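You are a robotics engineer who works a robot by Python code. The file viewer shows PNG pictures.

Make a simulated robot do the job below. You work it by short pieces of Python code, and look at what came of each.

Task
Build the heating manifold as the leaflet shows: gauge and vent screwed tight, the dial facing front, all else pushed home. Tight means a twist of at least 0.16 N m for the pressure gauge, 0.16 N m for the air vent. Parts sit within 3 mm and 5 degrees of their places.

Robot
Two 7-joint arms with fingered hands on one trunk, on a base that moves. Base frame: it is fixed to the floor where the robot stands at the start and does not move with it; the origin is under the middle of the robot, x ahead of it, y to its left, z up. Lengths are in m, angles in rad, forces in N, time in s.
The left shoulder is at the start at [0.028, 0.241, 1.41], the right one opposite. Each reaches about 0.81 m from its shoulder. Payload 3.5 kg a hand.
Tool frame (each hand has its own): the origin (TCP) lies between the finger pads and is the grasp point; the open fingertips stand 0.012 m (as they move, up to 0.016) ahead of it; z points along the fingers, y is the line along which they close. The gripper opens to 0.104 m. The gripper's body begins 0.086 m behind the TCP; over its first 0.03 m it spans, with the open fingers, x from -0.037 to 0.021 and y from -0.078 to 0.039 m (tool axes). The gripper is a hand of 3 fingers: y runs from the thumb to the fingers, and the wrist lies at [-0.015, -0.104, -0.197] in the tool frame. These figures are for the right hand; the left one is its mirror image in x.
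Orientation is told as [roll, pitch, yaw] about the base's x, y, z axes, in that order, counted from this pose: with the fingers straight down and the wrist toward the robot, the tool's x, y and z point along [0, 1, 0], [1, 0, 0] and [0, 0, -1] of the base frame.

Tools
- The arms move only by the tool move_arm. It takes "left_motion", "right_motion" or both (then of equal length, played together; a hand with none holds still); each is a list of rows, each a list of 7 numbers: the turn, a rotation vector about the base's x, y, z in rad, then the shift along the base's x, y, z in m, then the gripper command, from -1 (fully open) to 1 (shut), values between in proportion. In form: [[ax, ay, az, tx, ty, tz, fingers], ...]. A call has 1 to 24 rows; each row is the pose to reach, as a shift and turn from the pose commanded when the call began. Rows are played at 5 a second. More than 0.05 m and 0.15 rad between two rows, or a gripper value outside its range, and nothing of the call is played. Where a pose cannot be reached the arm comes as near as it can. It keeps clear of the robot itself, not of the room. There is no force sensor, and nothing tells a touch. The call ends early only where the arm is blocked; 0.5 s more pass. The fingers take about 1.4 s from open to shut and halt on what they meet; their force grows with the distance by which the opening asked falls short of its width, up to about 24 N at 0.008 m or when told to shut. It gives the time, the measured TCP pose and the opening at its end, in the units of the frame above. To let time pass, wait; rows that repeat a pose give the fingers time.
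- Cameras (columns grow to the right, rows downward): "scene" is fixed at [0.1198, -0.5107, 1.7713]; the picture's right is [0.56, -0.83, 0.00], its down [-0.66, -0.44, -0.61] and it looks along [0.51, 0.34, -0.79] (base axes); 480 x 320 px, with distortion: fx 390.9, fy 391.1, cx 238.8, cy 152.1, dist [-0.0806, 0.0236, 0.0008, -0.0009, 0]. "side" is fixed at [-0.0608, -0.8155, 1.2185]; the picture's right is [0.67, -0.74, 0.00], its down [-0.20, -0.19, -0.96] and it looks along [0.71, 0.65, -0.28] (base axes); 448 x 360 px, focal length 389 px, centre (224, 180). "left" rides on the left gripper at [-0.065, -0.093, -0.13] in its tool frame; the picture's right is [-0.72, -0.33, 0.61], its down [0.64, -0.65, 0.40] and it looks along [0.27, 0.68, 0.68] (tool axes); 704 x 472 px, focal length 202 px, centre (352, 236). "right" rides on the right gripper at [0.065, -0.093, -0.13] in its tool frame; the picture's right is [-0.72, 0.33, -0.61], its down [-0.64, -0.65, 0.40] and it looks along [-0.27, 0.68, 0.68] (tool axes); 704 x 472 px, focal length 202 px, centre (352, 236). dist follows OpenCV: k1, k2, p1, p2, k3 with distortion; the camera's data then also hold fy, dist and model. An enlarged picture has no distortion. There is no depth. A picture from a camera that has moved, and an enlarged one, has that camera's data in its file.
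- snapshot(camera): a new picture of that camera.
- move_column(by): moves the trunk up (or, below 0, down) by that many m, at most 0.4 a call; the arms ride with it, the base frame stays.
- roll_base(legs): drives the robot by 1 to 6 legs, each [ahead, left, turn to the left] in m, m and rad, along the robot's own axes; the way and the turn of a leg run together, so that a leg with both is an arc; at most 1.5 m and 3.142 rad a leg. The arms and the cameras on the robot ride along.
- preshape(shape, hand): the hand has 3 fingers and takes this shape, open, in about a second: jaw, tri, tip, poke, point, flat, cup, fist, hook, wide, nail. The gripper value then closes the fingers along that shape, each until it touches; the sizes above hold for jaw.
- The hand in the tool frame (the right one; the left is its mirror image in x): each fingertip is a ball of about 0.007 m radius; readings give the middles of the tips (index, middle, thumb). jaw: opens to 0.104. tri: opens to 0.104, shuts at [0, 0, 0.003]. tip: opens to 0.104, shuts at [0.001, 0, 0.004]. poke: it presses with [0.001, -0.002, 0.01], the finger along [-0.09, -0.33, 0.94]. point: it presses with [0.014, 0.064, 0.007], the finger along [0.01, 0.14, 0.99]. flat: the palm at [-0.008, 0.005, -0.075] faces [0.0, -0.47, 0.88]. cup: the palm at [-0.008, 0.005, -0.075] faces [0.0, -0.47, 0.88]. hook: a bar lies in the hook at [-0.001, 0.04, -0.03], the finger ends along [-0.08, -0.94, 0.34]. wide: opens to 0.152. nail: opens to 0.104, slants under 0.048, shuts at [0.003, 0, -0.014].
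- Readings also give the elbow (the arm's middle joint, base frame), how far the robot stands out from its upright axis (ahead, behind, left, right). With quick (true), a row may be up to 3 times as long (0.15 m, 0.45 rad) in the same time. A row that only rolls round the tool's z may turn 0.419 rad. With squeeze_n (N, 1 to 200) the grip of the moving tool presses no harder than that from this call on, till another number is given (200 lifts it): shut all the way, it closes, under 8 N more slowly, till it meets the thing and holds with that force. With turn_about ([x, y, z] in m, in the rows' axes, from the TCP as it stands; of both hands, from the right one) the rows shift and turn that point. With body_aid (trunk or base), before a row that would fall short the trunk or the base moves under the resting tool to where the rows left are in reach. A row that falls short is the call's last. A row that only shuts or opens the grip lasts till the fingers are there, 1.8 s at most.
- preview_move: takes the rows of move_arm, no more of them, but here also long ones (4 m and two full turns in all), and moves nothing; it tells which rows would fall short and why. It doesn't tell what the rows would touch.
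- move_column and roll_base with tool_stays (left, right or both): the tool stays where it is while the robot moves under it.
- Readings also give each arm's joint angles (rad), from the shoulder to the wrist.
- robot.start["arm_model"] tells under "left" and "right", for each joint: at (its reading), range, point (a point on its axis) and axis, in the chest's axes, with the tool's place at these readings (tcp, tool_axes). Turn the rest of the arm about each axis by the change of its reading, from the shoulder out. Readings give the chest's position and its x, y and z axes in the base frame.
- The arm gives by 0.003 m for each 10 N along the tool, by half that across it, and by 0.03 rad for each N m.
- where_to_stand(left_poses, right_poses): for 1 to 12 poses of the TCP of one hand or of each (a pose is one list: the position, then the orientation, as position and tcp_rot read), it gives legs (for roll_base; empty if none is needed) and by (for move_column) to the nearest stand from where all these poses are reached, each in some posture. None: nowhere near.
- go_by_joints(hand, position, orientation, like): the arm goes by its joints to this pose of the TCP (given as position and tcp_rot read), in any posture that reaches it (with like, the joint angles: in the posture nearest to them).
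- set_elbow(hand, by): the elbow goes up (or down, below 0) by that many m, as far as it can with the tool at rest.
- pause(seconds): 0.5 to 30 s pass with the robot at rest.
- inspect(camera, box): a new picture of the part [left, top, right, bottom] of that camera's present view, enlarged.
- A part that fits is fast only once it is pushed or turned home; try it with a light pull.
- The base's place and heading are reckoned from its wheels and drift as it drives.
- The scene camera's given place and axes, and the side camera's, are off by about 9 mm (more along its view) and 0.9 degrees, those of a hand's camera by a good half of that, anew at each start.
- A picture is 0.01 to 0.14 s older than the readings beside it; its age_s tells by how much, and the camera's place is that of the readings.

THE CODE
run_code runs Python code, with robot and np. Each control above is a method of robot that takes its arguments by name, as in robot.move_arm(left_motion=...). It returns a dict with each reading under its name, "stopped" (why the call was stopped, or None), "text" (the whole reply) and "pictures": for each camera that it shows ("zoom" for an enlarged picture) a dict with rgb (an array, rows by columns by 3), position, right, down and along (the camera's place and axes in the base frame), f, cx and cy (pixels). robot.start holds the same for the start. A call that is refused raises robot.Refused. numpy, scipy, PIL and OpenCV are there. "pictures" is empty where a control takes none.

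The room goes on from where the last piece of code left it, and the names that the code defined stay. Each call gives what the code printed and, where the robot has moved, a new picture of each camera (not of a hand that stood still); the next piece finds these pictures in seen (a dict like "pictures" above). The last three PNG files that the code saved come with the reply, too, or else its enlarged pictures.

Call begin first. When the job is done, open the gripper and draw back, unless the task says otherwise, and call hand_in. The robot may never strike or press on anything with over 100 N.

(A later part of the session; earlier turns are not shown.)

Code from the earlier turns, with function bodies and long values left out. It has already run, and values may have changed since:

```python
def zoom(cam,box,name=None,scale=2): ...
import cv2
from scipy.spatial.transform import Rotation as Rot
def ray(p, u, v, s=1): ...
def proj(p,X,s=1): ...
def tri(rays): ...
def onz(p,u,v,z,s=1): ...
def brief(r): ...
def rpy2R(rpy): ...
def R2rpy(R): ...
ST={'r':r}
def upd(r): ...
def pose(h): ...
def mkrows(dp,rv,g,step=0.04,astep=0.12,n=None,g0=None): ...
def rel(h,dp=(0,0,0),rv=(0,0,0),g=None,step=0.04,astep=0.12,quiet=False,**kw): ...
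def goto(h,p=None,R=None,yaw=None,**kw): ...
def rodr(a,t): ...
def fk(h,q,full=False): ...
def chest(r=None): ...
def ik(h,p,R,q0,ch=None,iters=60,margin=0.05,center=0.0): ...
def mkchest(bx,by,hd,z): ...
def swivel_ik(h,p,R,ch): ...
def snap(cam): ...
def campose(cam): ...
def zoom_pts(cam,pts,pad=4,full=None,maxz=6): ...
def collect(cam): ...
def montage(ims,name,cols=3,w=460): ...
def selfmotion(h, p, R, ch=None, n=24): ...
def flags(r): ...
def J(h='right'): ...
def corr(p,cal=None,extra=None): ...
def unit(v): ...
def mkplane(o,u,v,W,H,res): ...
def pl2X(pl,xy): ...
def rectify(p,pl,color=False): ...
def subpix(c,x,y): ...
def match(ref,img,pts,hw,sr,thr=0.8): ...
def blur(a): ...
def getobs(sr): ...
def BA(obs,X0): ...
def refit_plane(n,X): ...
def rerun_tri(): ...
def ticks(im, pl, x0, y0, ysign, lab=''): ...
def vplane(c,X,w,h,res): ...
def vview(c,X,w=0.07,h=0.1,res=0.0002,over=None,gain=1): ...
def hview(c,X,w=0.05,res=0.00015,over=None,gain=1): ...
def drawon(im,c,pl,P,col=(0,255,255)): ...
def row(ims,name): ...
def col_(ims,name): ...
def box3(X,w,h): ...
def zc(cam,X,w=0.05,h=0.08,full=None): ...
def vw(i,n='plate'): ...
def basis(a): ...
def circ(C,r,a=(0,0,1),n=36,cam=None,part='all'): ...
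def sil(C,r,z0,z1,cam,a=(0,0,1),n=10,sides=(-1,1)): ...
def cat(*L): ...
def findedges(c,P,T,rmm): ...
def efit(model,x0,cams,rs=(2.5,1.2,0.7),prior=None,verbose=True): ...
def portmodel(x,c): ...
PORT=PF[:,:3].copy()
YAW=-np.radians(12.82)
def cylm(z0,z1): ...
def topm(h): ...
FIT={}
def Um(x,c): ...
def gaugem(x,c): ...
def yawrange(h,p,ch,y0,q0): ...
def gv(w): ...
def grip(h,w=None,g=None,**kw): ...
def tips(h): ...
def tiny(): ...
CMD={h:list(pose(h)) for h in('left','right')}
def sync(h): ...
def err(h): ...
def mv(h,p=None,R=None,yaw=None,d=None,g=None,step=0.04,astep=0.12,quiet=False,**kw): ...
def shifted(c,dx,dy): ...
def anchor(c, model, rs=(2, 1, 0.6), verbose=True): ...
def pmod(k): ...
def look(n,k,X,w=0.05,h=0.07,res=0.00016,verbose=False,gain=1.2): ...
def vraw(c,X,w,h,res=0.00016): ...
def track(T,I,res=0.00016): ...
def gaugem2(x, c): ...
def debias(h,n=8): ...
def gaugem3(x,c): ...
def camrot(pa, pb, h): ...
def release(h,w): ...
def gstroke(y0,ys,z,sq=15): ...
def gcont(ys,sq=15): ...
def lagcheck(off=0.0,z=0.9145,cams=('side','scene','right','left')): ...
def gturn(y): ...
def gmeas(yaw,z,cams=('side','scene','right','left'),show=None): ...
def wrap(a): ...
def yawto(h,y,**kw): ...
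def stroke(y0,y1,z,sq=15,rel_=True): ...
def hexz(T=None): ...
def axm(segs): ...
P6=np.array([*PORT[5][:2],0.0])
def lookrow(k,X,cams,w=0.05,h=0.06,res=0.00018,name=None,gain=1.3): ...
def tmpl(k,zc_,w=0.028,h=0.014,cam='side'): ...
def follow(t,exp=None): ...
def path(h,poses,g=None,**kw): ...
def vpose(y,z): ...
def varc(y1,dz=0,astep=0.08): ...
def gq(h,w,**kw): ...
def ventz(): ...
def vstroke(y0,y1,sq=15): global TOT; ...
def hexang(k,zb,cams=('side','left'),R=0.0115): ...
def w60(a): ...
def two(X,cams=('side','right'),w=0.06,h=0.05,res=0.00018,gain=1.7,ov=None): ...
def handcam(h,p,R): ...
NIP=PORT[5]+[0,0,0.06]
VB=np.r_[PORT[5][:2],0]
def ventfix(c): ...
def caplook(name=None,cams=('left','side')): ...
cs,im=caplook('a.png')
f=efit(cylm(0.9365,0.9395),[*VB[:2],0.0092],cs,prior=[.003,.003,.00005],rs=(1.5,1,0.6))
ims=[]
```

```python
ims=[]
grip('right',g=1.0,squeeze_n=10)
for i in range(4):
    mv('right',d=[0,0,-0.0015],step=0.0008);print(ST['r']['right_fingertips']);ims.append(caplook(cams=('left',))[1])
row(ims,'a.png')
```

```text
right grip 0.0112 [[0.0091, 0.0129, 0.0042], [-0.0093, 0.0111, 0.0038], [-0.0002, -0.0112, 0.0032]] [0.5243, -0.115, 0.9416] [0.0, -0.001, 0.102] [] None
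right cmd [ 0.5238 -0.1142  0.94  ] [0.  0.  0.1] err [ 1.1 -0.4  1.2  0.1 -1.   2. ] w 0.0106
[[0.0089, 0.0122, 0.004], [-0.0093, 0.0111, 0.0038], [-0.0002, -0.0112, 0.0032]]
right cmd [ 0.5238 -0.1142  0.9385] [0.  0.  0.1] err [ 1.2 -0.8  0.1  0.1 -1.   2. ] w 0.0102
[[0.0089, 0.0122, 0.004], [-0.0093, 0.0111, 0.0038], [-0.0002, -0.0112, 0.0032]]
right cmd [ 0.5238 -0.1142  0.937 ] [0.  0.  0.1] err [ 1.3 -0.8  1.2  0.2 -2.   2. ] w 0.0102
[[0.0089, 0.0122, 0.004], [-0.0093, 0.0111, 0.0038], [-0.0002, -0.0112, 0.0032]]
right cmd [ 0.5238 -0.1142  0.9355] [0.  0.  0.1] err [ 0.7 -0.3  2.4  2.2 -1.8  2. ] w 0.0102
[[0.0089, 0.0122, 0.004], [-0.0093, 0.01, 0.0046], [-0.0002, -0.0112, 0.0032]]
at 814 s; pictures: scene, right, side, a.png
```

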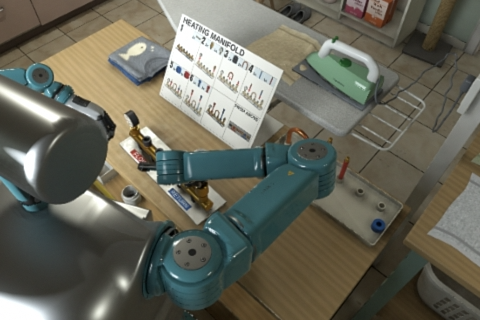

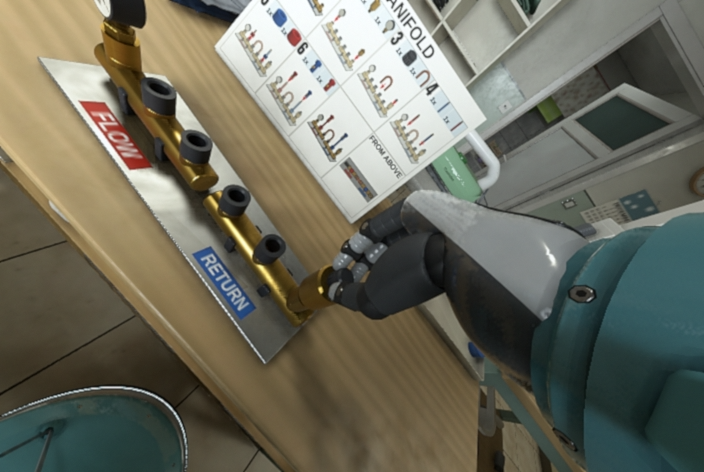

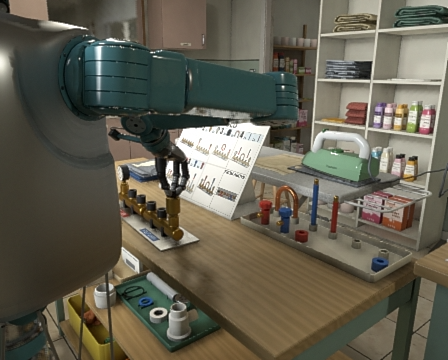

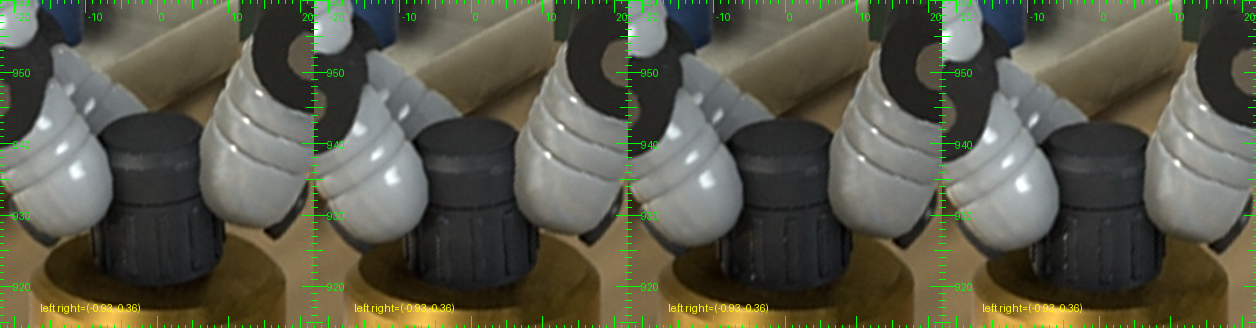

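```python
def captop():
    cs,im=caplook();m=lambda x,c: circ([x[0],x[1],x[2]],0.0088,cam=c,part='near',n=20)
    return im
ims=[]
mv('right',d=[0,0,-0.0015],step=0.0008);ims.append(caplook(cams=('left',))[1])
mv('right',d=[0,0,0.0035],step=0.001);ims.append(caplook(cams=('left',))[1])
mv('right',d=[0,0,0.0015],step=0.001);ims.append(caplook(cams=('left',))[1])
mv('right',d=[0,0,0.001],step=0.001);ims.append(caplook(cams=('left',))[1])
row(ims,'a.png')
A=[cv2.cvtColor(np.array(i),cv2.COLOR_RGB2GRAY) for i in ims]
for a in A: print(track(A[0][115:200,125:190],a[85:230,110:205],0.00014))
```

```text
right cmd [ 0.5238 -0.1142  0.934 ] [0.  0.  0.1] err [ 0.7 -0.3  3.4  2.4 -3.8  2. ] w 0.0103
right cmd [ 0.5238 -0.1142  0.9375] [0.  0.  0.1] err [ 0.8 -0.3  0.7  0.2 -2.   2. ] w 0.0104
right cmd [ 0.5238 -0.1142  0.939 ] [0.  0.  0.1] err [ 1.9 -1.2 -0.6  0.8  2.1  4. ] w 0.0113
right cmd [ 0.5238 -0.1142  0.94  ] [0.  0.  0.1] err [ 2.  -0.9 -1.6 -1.3  2.9  2. ] w 0.0113
[-0.0006  0.0017  1.    ]
[0.2235 0.0552 0.9801]
[0.8181 0.3354 0.9463]
[0.6021 0.3345 0.9598]
at 817 s; pictures: scene, side, a.png
```

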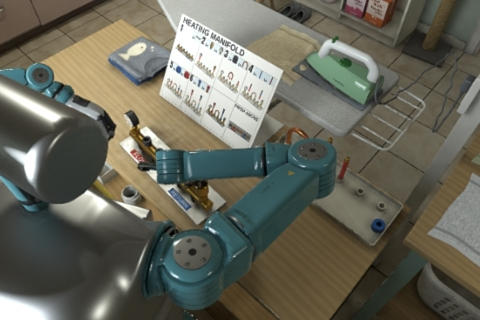

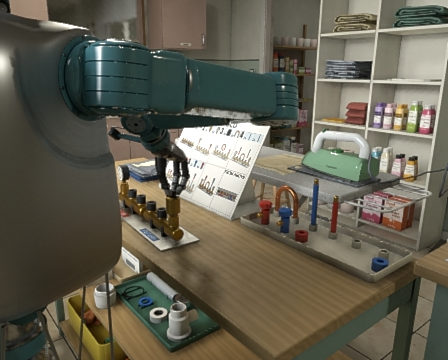

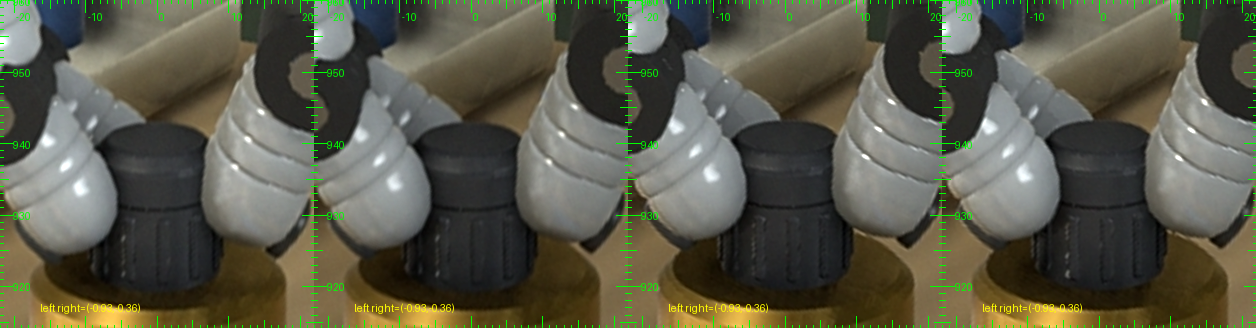

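```python
mv('right',d=[0,0,-0.005],step=0.001);mv('right',d=[0,0,0.002],step=0.001)
grip('right',0.04)
mv('right',d=[0,0,0.07],step=0.015)
cs,im=caplook('a.png')
debias('right',8)
U=FIT['U'];UC=np.array([U[0],U[1],0])
mv('right',[0.72,-0.25,1.02],yaw=-0.162)
mv('right',UC+[0,0,0.99],step=0.03);J()
mv('right',UC+[0,0,0.935],step=0.02);J()
def Ufull(x,c,R=0.035,r_=0.007,legs=(0.02,0.05),arc=np.radians([10,25,40,55,125,140,155,170])):
    # x: middle between the leg ends (3), yaw, tilt about x, tilt about y, height of the arc's centre
    Rm=Rot.from_rotvec([x[4],x[5],0]).as_matrix()@Rot.from_euler('z',x[3]).as_matrix();e=Rm[:,1];a=Rm[:,2];L=[sil(x[:3]+s*R*e,r_,*legs,c,a,n=12) for s in(-1,1)]
    for t in arc: L.append(sil(x[:3]+a*x[6]+R*(np.cos(t)*e+np.sin(t)*a),r_,0,0,c,-np.sin(t)*e+np.cos(t)*a,n=1))
    return cat(*L)
X=UC+[0,0,0.865];cs=[zc(n,X,0.08,0.1) for n in('right','side')]
fu=efit(Ufull,[U[0],U[1],0.8055,U[2],0,0,0.055],cs,prior=[.003,.003,1e-5,.05,.01,.01,.01])
row([vview(c,X,0.11,0.12,0.00025,over=np.vstack([Ufull(fu,c)[0],tips('right')]),gain=1.4) for c in cs],'b.png')
```

```text
right cmd [ 0.5238 -0.1142  0.935 ] [0.  0.  0.1] err [ 0.6 -1.6  2.3  0.4 -4.   2. ] w 0.0114
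right cmd [ 0.5238 -0.1142  0.937 ] [0.  0.  0.1] err [ 0.7 -1.5  0.5  0.2 -2.   2. ] w 0.0114
right grip 0.0398 [[0.0081, 0.0268, 0.0043], [-0.0091, 0.0269, 0.0034], [0.0, -0.0276, 0.0026]] [0.5246, -0.1139, 0.9356] [0.0, 0.001, 0.1] [] None
right cmd [ 0.5238 -0.1142  1.007 ] [0.  0.  0.1] err [ 0.3 -0.2 -0.1 -0.1  1.   0. ] w 0.0399
right bias [ 0.9 -0.8  0.9  0.6 -0.9  2. ]
right cmd [ 0.72 -0.25  1.02] [ 0.     0.    -0.162] err [-0.2 -1.3  3.1  4.3  1.3 -0. ] w 0.0399
right cmd [ 0.8474 -0.2393  0.99  ] [ 0.     0.    -0.162] err [ 0.4  0.4 -0.9  3.9 -0.6  0. ] w 0.0399
[1.738, 0.738, -1.71, 1.319, 1.035, -1.178, 1.196] [0.5455, -0.4316, 1.2107] [0.167, -0.1075, 1.2095]
right cmd [ 0.8474 -0.2393  0.935 ] [ 0.     0.    -0.162] err [-0.2  0.6 -2.4  3.9 -0.6 -1. ] w 0.0399
[1.628, 0.724, -1.721, 1.292, 0.956, -1.093, 1.253] [0.543, -0.4305, 1.183] [0.1674, -0.1075, 1.2095]
fit [ 0.8476 -0.2395  0.8055 -0.1607  0.0003  0.0012  0.0589] n 112 / 128 med mm 0.17 inl 0.75
at 826 s; pictures: scene, right, side, a.png, b.png
```

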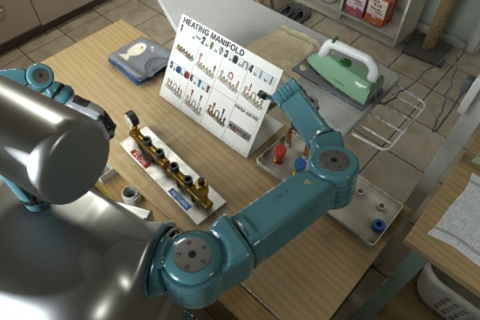

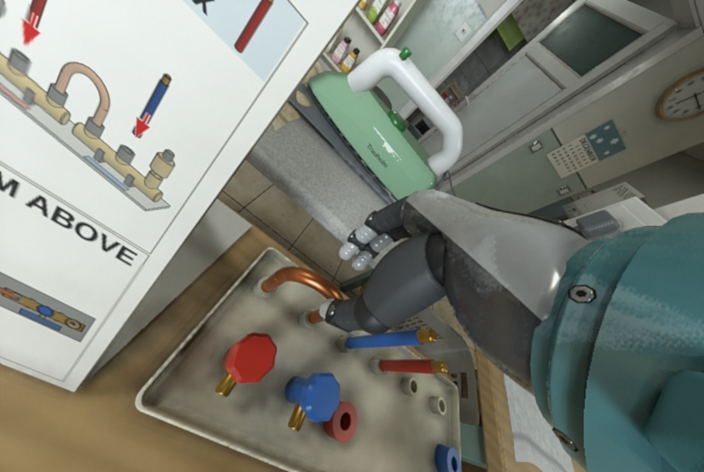

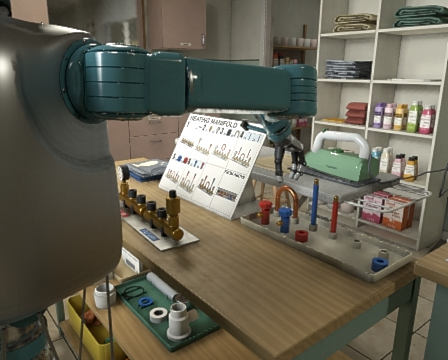

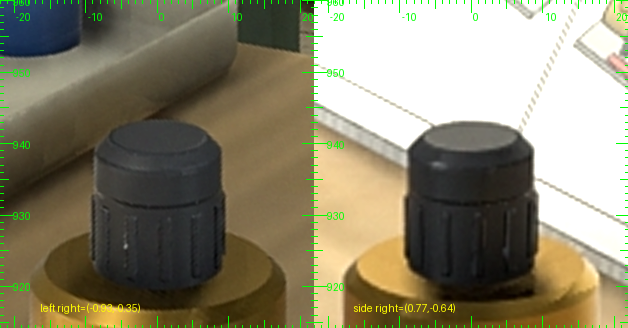

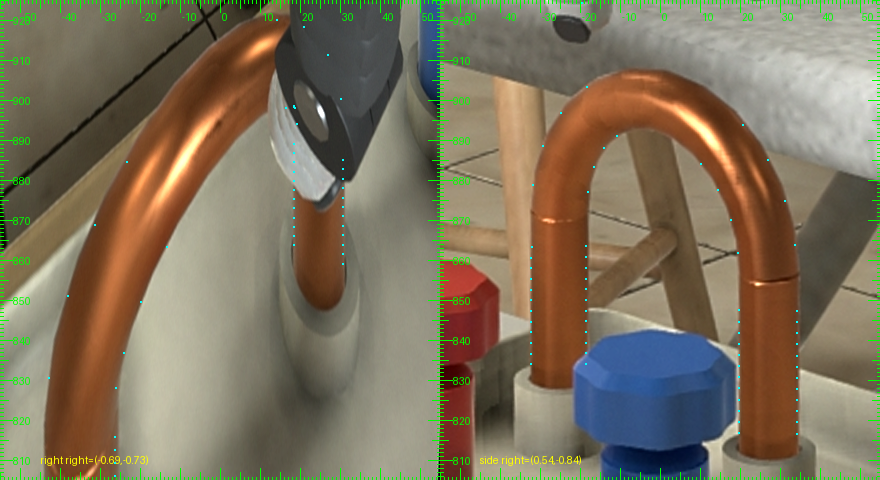

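```python
mv('right',[fu[0],fu[1],0.9035],step=0.01,g=gv(0.03))
gq('right',0.021);upd(robot.pause(seconds=0.5));print(ST['r']['right_fingertips'],tips('right'))
X=UC+[0,0,0.90]
ims=[two(X,ov=tips('right'),gain=1.3)]
row(ims,'a.png')
```

```text
right cmd [ 0.8476 -0.2395  0.9035] [ 0.     0.    -0.162] err [-0.1  1.2 -0.9  3.9 -0.6  0. ] w 0.0315
[[0.0088, 0.0169, 0.0042], [-0.0087, 0.0179, 0.0046], [-0.0001, -0.0202, 0.0023]] [[ 0.8656 -0.2323  0.8984]
 [ 0.8638 -0.2498  0.898 ]
 [ 0.8275 -0.2351  0.9003]]
at 829 s; pictures: scene, right, side, a.png
```

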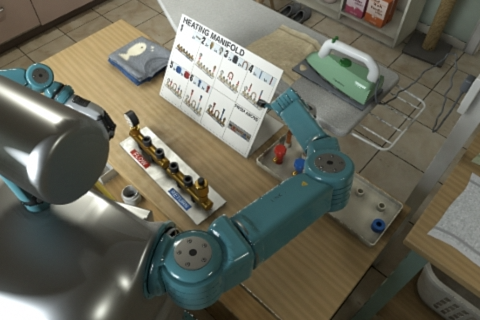

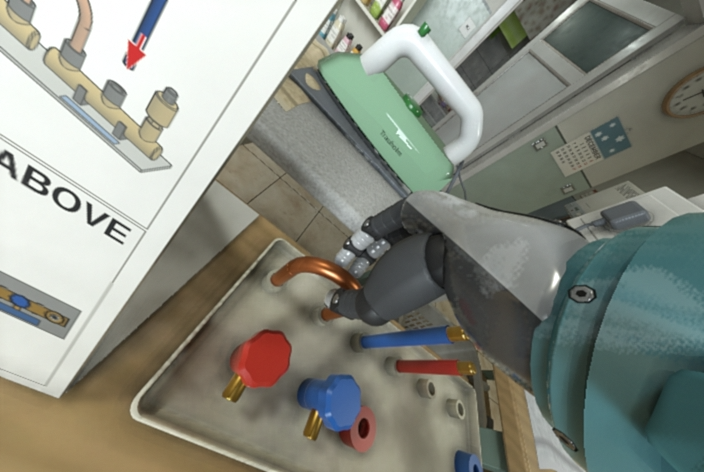

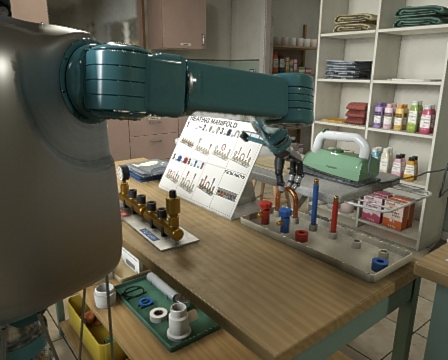

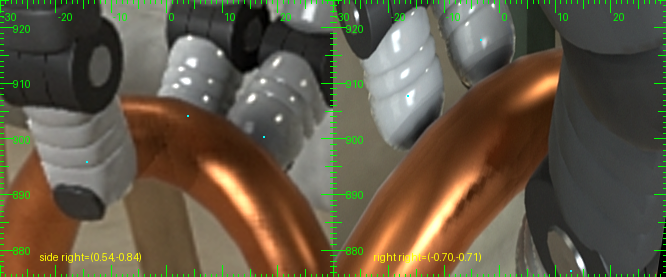

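```python
mv('right',d=[0,-0.0007,-0.0004],quiet=True)
grip('right',g=1.0,squeeze_n=6);upd(robot.pause(seconds=0.5))
grip('right',g=1.0,squeeze_n=10)
mv('right',d=[0,0,0.008],step=0.002);print(ST['r']['right_fingertips'])
if ST['r']['right_grip_width']>0.006:
    mv('right',d=[0,0,0.022],step=0.004);print(ST['r']['right_fingertips'])
X=UC+[0,0,0.885];cs=[zc(n,X,0.08,0.12) for n in('right','side')]
f2=efit(Ufull,fu+[0,0,0.03,0,0,0,0],cs,prior=[.003,.003,.003,.05,.05,.05,1e-5])
row([vview(c,X,0.11,0.13,0.00025,over=np.vstack([Ufull(f2,c)[0],tips('right')]),gain=1.4) for c in cs],'a.png')
```

```text
right grip 0.0093 [[0.0085, 0.0118, 0.0049], [-0.0088, 0.0125, 0.0034], [-0.0002, -0.0142, 0.0031]] [0.8489, -0.2393, 0.9012] [0.005, 0.0, -0.163] [] None
right grip 0.0093 [[0.0092, 0.0122, 0.0041], [-0.0088, 0.0125, 0.0034], [0.0008, -0.0127, 0.004]] [0.8489, -0.2395, 0.901] [0.005, 0.0, -0.163] [] None
right cmd [ 0.8476 -0.2402  0.9111] [ 0.     0.    -0.162] err [-2.   1.3 -0.8  4.9 -0.8 -3. ] w 0.0081
[[0.0092, 0.0117, 0.0052], [-0.0088, 0.0125, 0.0034], [-0.0007, -0.0136, 0.0027]]
right cmd [ 0.8476 -0.2402  0.9331] [ 0.     0.    -0.162] err [ 1.  -0.5 -1.3  5.9 -1.  -1. ] w 0.008
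[[0.0092, 0.0117, 0.0052], [-0.0088, 0.0125, 0.0034], [-0.0007, -0.0136, 0.0027]]
fit [ 0.8438 -0.238   0.8368 -0.1291  0.0253  0.0217  0.0589] n 118 / 128 med mm 0.17 inl 0.66
at 835 s; pictures: scene, right, side, a.png
```

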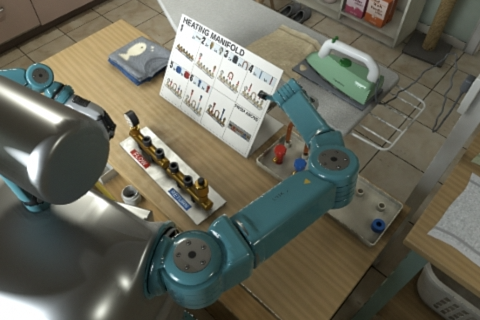

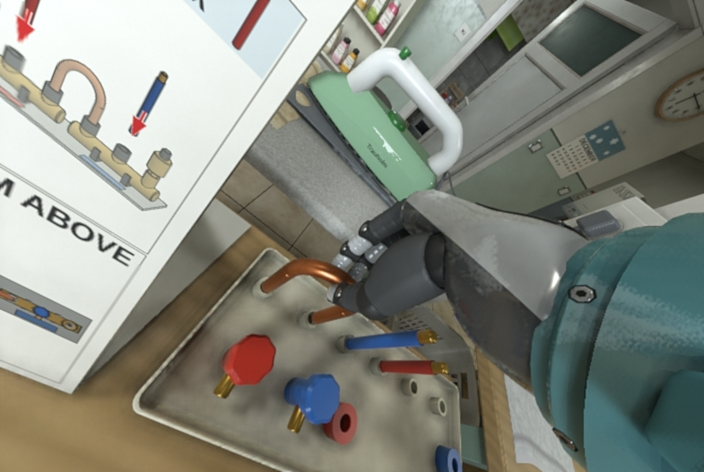

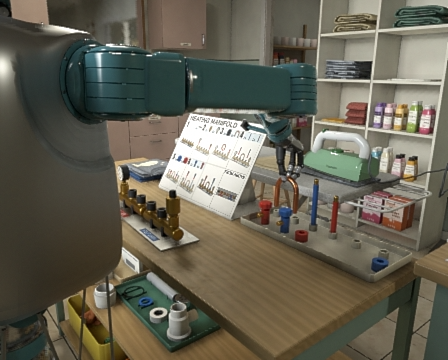

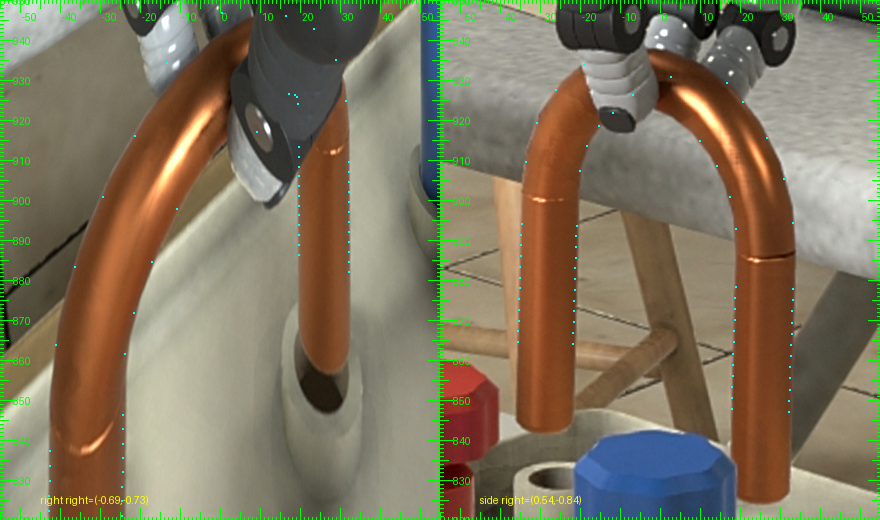

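```python
mv('right',d=[-0.01,0,0.11],step=0.02);print(ST['r']['right_grip_width'])
mv('left',[0.48,0.37,0.95],rpy2R([-0.15,-0.1,-0.85]),step=0.03);J('left')
UM=(PORT[2]+PORT[3])/2
for z in (1.2,1.26,1.32):
    ch=mkchest(0.1247,-0.1198,0.304,z);print(z)
    for zz in (1.03,0.955):
        for el,q,mg in sorted(selfmotion('right',[UM[0],UM[1],zz],rpy2R([0,0,-0.25]),ch,n=14),key=lambda a:-a[2])[:3]: print('  ',zz,el.round(2),q.round(2),round(mg,2))
mv('right',[0.72,-0.17,1.06],yaw=-0.1);J()
p0,R_=CMD['right'];d=np.array([UM[0],UM[1],1.03])-p0
print(robot.preview_move(right_motion=[[0,0,-0.15,*map(float,d),1],[0,0,-0.15,*map(float,d-[0,0,0.08]),1]])['text'])
```

```text
right cmd [ 0.8376 -0.2402  1.0431] [ 0.     0.    -0.162] err [-1.3  0.6 -0.2  4.9 -0.8 -1. ] w 0.008
0.008
left cmd [0.48 0.37 0.95] [-0.15 -0.1  -0.85] err [-0.6 -0.4 -0.9 -1.2  2.9 -0.3] w 0.0148
[1.738, 1.18, -1.876, 1.356, 2.429, -1.107, -1.237] [0.1697, 0.4259, 1.2012] [0.1682, -0.1079, 1.2064]
1.2
   1.03 [ 0.54 -0.21  1.22] [ 1.77 -0.   -1.54  1.66 -2.04  1.96 -1.04] 0.04
   0.955 [ 0.46 -0.15  1.34] [ 2.3  -0.3  -2.3   1.66 -1.48  1.13 -0.79] 0.1
   0.955 [ 0.54 -0.21  1.15] [ 1.55 -0.   -1.56  1.66 -2.27  1.96 -1.05] 0.05
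1.26
   1.03 [ 0.46 -0.17  1.39] [ 2.2  -0.23 -2.24  1.6  -1.54  1.22 -0.86] 0.17
   1.03 [ 0.52 -0.22  1.23] [ 1.55 -0.   -1.56  1.6  -2.24  1.93 -1.09] 0.08
   0.955 [ 0.51 -0.22  1.16] [ 1.34 -0.01 -1.57  1.54 -2.46  1.88 -1.12] 0.13
   0.955 [ 0.36 -0.17  1.03] [ 0.61 -0.34 -0.75  1.54  2.6   1.94 -2.03] 0.06
   0.955 [ 0.35 -0.17  1.03] [ 0.57 -0.37 -0.71  1.54 -0.6  -1.91  1.07] 0.03
1.32
   1.03 [ 0.5  -0.22  1.24] [ 1.36 -0.01 -1.58  1.51 -2.41  1.86 -1.14] 0.15
   1.03 [ 0.36 -0.17  1.1 ] [ 0.63 -0.35 -0.72  1.52  2.61  1.95 -2.05] 0.05
   1.03 [ 0.35 -0.17  1.1 ] [ 0.61 -0.37 -0.7   1.52 -0.57 -1.93  1.07] 0.03
   0.955 [ 0.48 -0.22  1.18] [ 1.16 -0.03 -1.58  1.39 -2.62  1.76 -1.18] 0.24
   0.955 [ 0.35 -0.19  1.08] [ 0.54 -0.3  -0.77  1.39  2.63  1.77 -1.92] 0.1
   0.955 [ 0.33 -0.18  1.08] [ 0.48 -0.36 -0.68  1.4  -0.62 -1.72  1.14] 0.04
right cmd [ 0.72 -0.17  1.06] [ 0.   0.  -0.1] err [ 0.  -0.8  1.1  1.7 -3.2 -3. ] w 0.0075
[1.897, 0.773, -1.662, 1.864, 1.075, -1.525, 1.504] [0.534, -0.4443, 1.2517] [0.1668, -0.1084, 1.2096]
every row is in reach
right fingertips at the last pose, as now bent (base frame): [[0.575, 0.052, 0.945], [0.57, 0.035, 0.945], [0.548, 0.049, 0.946]]
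at 839 s; pictures: scene, right, left, side
```

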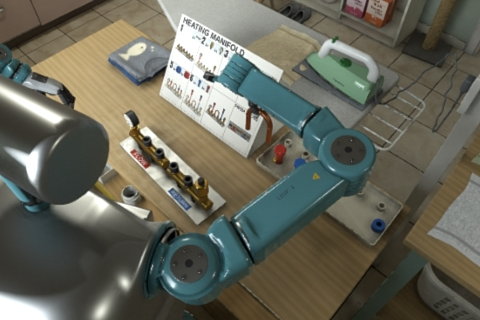

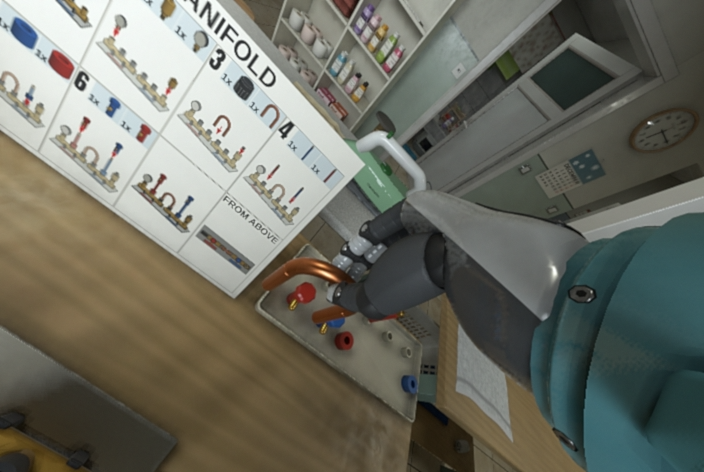

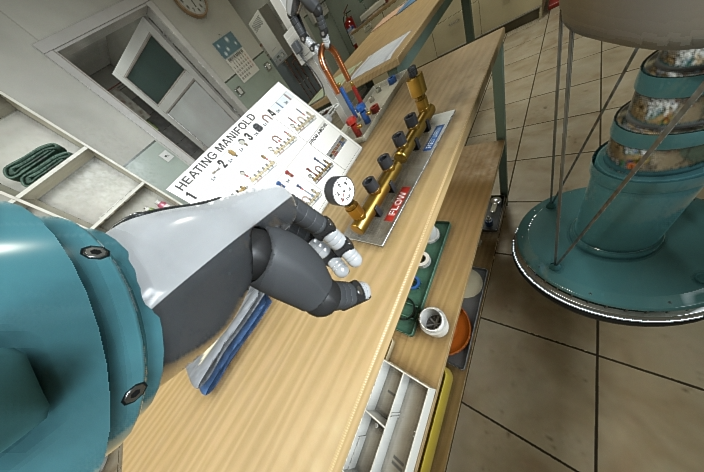

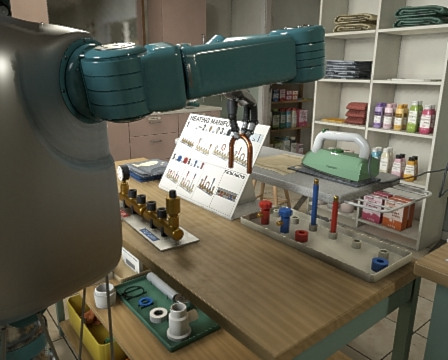

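```python
r=upd(robot.move_column(by=0.08,tool_stays='both'));print(flags(r),err('right'),err('left'));J();J('left')
mv('right',[UM[0],UM[1],1.03],yaw=-0.25,step=0.03);J()
mv('right',[UM[0],UM[1],0.981],step=0.012);J()
def pm2(*ks): return lambda c: cat(*[pmod(k)(c) for k in ks])
def Umeas(x0,cams=('left','side','scene','right'),legs=(0.005,0.05),show='a.png'):
    X=UM+[0,0,0.04];cs=[anchor(zc(n,X,0.08,0.13),pm2(2,3)) for n in cams]
    m=lambda x,c: Ufull(x,c,legs=legs)
    f=efit(m,x0,cs,prior=[.005,.005,.003,.05,.05,.05,1e-5],rs=(5,3,2,1,0.6))
    print('offset mm',((f[:3]-UM)*1000).round(1),'yaw err %.3f'%(f[3]-YAW),'tilt',f[4:6])
    row([vview(c,X,0.10,0.13,0.00029,over=m(f,c)[0],gain=1.3) for c in cs],show);return f
f3=Umeas([UM[0]-0.003,UM[1]+0.002,0.8845,-0.22,0.025,0.02,0.0589])
```

```text
[] [ 0.4     0.1    -0.2     0.4958 -5.0749  0.0025] [-0.3    -1.3    -1.1     2.2558  1.9777 -2.    ]
[1.719, 0.731, -1.761, 1.784, 0.939, -1.381, 1.567] [0.5254, -0.4355, 1.2987] [0.1489, -0.1142, 1.2856]
[1.478, 1.023, -1.88, 1.117, 2.55, -1.04, -1.45] [0.19, 0.4057, 1.247] [0.1489, -0.1142, 1.2856]
right cmd [0.562  0.0454 1.03  ] [ 0.    0.   -0.25] err [-1.6  0.9 -0.3 -1.2 -0.7 -1. ] w 0.009
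[1.583, -0.028, -1.707, 1.546, 0.967, -1.787, 2.114] [0.5145, -0.2132, 1.2686] [0.149, -0.1141, 1.2896]
right cmd [0.562  0.0454 0.981 ] [ 0.    0.   -0.25] err [ 0.4  0.8  0.  -1.7 -2.7 -0. ] w 0.0091
[1.485, -0.035, -1.754, 1.508, 0.874, -1.738, 2.128] [0.5102, -0.2125, 1.234] [0.1478, -0.1135, 1.2878]
left anchor mm [0.54 0.2 ]
side anchor mm [-0.09 -0.01]
scene anchor mm [-0.17 -0.02]
right anchor mm [-0.37 -1.21]
fit [ 0.5615  0.0462  0.8867 -0.2557  0.0018 -0.0084  0.0589] n 240 / 256 med mm 0.15 inl 0.71
offset mm [-0.5  0.8 13.6] yaw err -0.032 tilt [ 0.0018 -0.0084]
at 845 s; pictures: scene, right, side, a.png
```

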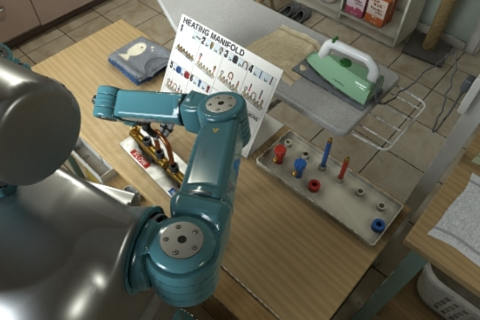

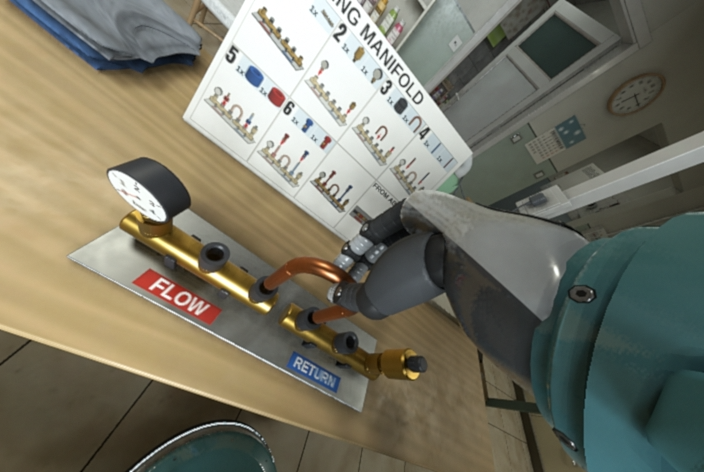

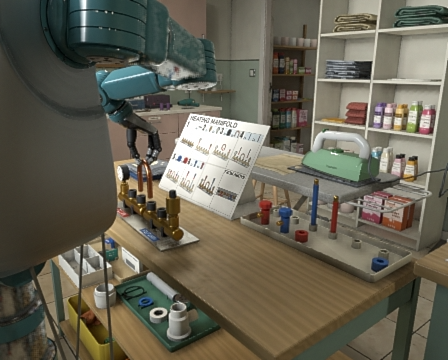

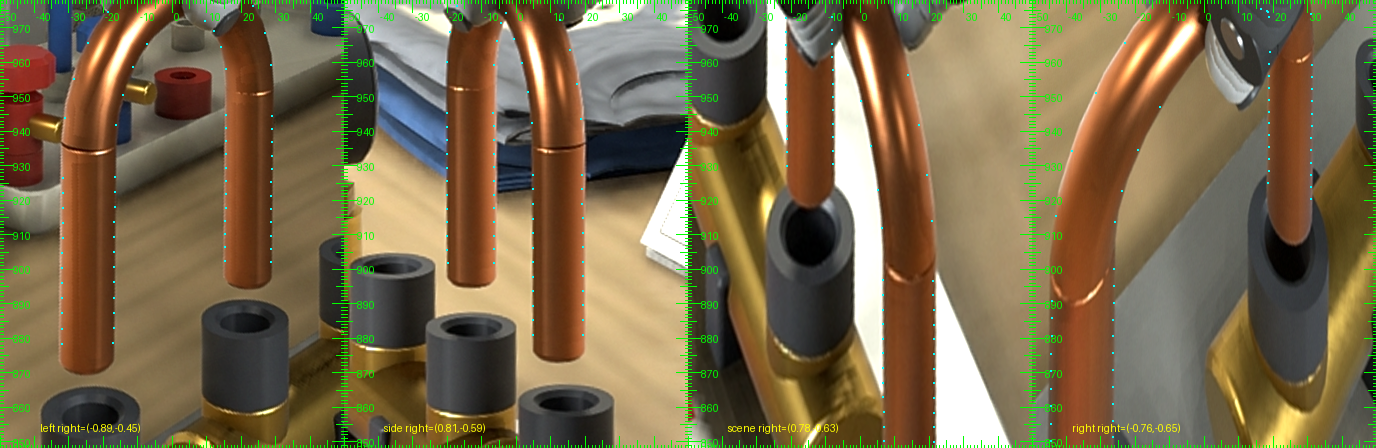

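```python
mv('right',yaw=-0.219,d=[0.0005,-0.0008,-0.0095],step=0.004)
f3=Umeas([UM[0],UM[1],0.8772,-0.224,0.002,-0.008,0.0589],cams=('left','side','right'))
```

```text
right cmd [0.5625 0.0446 0.9715] [ 0.     0.    -0.219] err [-0.6 -0.6 -0.9 -3.4 -1.3 -5. ] w 0.0092
left anchor mm [0.57 0.24]
side anchor mm [-0.1  -0.02]
right anchor mm [-0.76  0.34]
fit [ 0.5615  0.0453  0.8761 -0.2291  0.0077 -0.0046  0.0589] n 177 / 192 med mm 0.13 inl 0.75
offset mm [-0.4 -0.1  3. ] yaw err -0.005 tilt [ 0.0077 -0.0046]
at 846 s; pictures: scene, right, side, a.png
```

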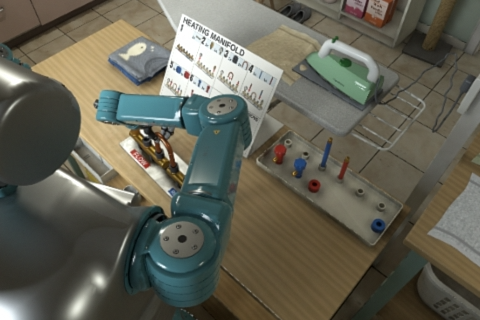

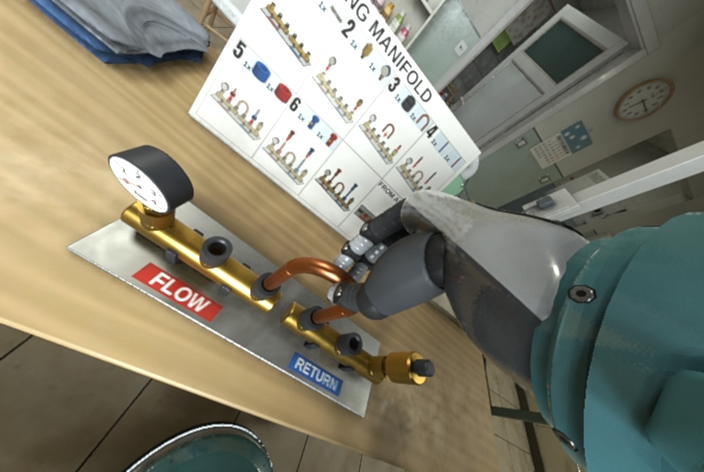

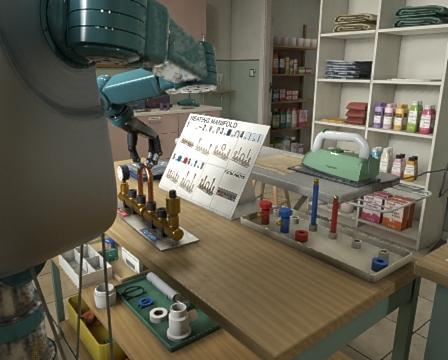

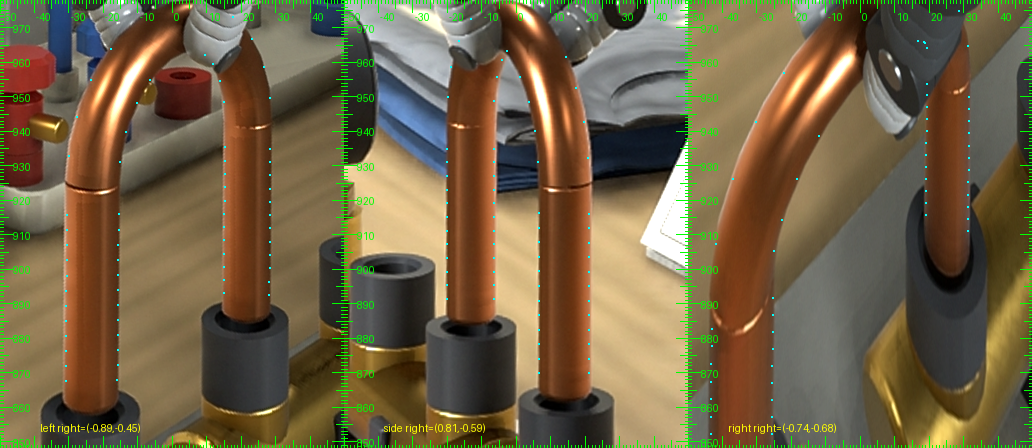

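```python
t=tmpl(3,0.933,w=0.012,h=0.008);t2=tmpl(2,0.933,w=0.012,h=0.008,cam='left')
mv('right',d=[0.0003,0,-0.005],step=0.001,quiet=True);follow(t);follow(t2)
for i in range(10):
    mv('right',d=[0,0,-0.002],step=0.001,quiet=True);r_=follow(t);follow(t2)
    if r_[1]-(CMD['right'][0][2]-t['z0'])*1000>2: break
print(ST['r']['right_fingertips'])
f3=Umeas([UM[0],UM[1],0.8761+r_[1]/1000,-0.224,0,0,0.0589],cams=('left','side','right'),legs=(0.028,0.055))
```

```text
hand dz -5.0  part dx 1.8 dz -3.0  q 0.93 [ 1.8  1.   1.2 -3.4 -1.3 -5. ]
   hand dz -5.0  part dx 0.0 dz -2.8  q 0.95 [ 1.8  1.   1.2 -3.4 -1.3 -5. ]
   hand dz -7.0  part dx 1.9 dz -3.4  q 0.94 [ 1.4 -0.3  3.2 -1.9 -3.7 -5. ]
   hand dz -7.0  part dx 0.6 dz -2.8  q 0.93 [ 1.4 -0.3  3.2 -1.9 -3.7 -5. ]
[[0.0077, 0.0103, 0.0046], [-0.0083, 0.0115, 0.0044], [-0.0006, -0.0124, 0.0028]]
left anchor mm [0.58 0.24]
side anchor mm [-0.1  -0.02]
right anchor mm [-1.08  1.53]
fit [ 0.5598  0.0474  0.873  -0.1831  0.0385  0.0329  0.0589] n 168 / 192 med mm 0.09 inl 0.76
offset mm [-2.1  2.  -0.1] yaw err 0.041 tilt [0.0385 0.0329]
at 849 s; pictures: scene, right, side, a.png
```

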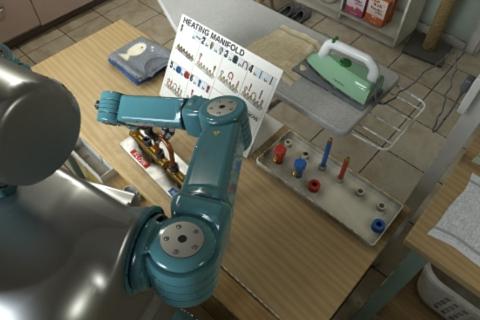

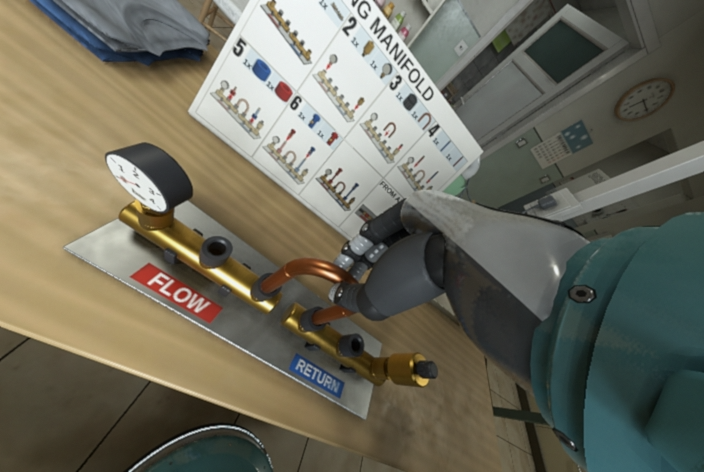

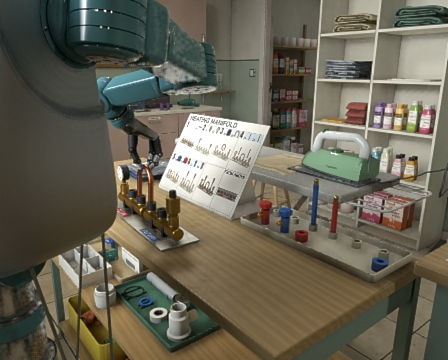

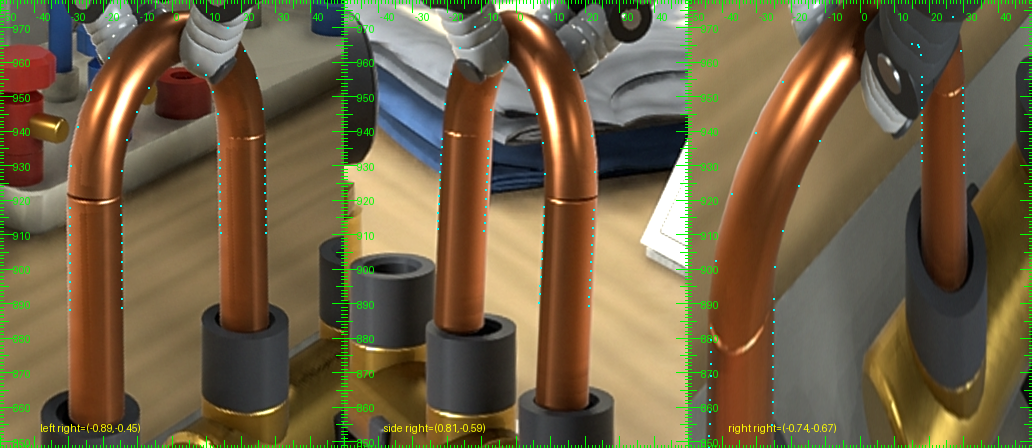

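```python
mv('right',d=[0,0,0.006],step=0.001);upd(robot.pause(seconds=0.5));print(ST['r']['right_fingertips'])
f3=Umeas([UM[0]-0.002,UM[1]+0.002,0.8755,-0.2,0.02,0.02,0.0589],cams=('left','side','right'),legs=(0.008,0.055))
```

```text
right cmd [0.5628 0.0446 0.9705] [ 0.     0.    -0.219] err [ 0.6  0.5  0.3 -3.4 -1.3 -5. ] w 0.0097
[[0.0077, 0.0103, 0.0046], [-0.0083, 0.0115, 0.0044], [0.0003, -0.013, 0.0026]]
left anchor mm [0.63 0.22]
side anchor mm [-0.1  -0.02]
right anchor mm [-0.9   0.64]
fit [ 0.5597  0.0471  0.8757 -0.1915  0.0169  0.0337  0.0589] n 174 / 192 med mm 0.13 inl 0.83
offset mm [-2.2  1.8  2.6] yaw err 0.032 tilt [0.0169 0.0337]
at 851 s; pictures: scene, right, side, a.png
```

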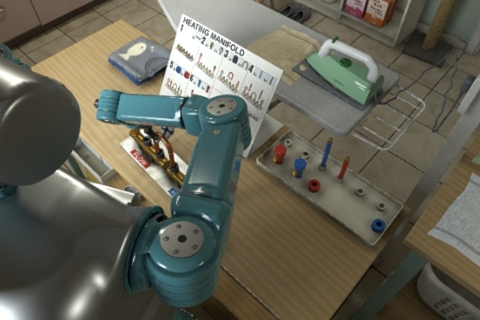

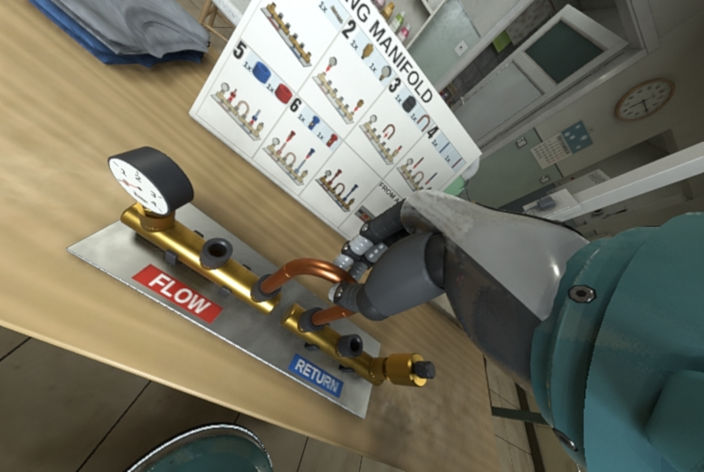

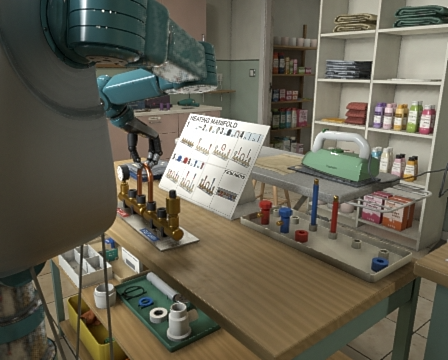

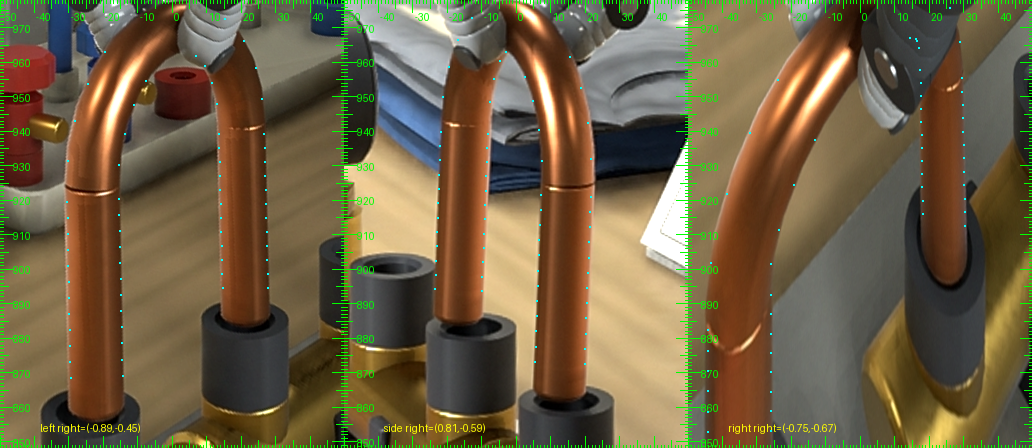

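```python
def align(P,tilt,dyaw,target,h='right',gain=1.0):
    Q=Rot.from_rotvec(np.array([-tilt[0],-tilt[1],-dyaw])*gain).as_matrix();p,R=CMD[h]
    return mv(h,np.array(target)+Q@(p-np.array(P)),Q@R,step=0.002,astep=0.015)
for i in range(3):
    align(f3[:3],f3[4:6],f3[3]-YAW,UM+[0,0,0.002]);upd(robot.pause(seconds=0.5))
    f3=Umeas([UM[0],UM[1],0.8751,YAW,0,0,0.0589],cams=('left','side','right'),legs=(0.008,0.055));print(ST['r']['right_fingertips'])
    if np.linalg.norm(f3[:2]-UM[:2])<0.0004 and abs(f3[3]-YAW)<0.012: break
```

```text
right cmd [0.5617 0.0444 0.97  ] [-0.009 -0.037 -0.251] err [-0.4  1.5 -0.1  2.7  4.1  0.1] w 0.01
left anchor mm [0.57 0.21]
side anchor mm [-0.08 -0.  ]
right anchor mm [ 0.   -0.54]
fit [ 0.56    0.0443  0.8783 -0.2503 -0.0462  0.0361  0.0589] n 141 / 192 med mm 0.23 inl 0.58
offset mm [-1.9 -1.1  5.2] yaw err -0.027 tilt [-0.0462  0.0361]
[[0.0104, 0.0115, 0.004], [-0.009, 0.0119, 0.0035], [0.0005, -0.0129, 0.0027]]
right cmd [0.5604 0.0412 0.9667] [ 0.045 -0.061 -0.227] err [ 1.3  0.2  1.6 -1.1 -0.9 -2.9] w 0.0099
left anchor mm [0.59 0.21]
side anchor mm [-0.09  0.01]
right anchor mm [-0.27  0.48]
fit [ 0.5624  0.0442  0.8724 -0.2427  0.0154 -0.0208  0.0589] n 178 / 192 med mm 0.16 inl 0.78
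offset mm [ 0.5 -1.2 -0.7] yaw err -0.019 tilt [ 0.0154 -0.0208]
[[0.0094, 0.0116, 0.0047], [-0.009, 0.0119, 0.0035], [0.0005, -0.0129, 0.0027]]
right cmd [0.562  0.0439 0.9695] [ 0.025 -0.044 -0.207] err [ 0.9 -0.7  0.3 -2.7 -6.7 -1.9] w 0.0094
left anchor mm [0.55 0.27]
side anchor mm [-0.1  -0.02]
right anchor mm [-0.15 -0.01]
fit [ 0.5619  0.0477  0.8745 -0.1774  0.0357 -0.0059  0.0589] n 173 / 192 med mm 0.10 inl 0.80
offset mm [-0.1  2.3  1.4] yaw err 0.046 tilt [ 0.0357 -0.0059]
[[0.0088, 0.0107, 0.0042], [-0.0093, 0.0123, 0.0038], [0.0, -0.0124, 0.003]]
at 855 s; pictures: scene, side, a.png
```

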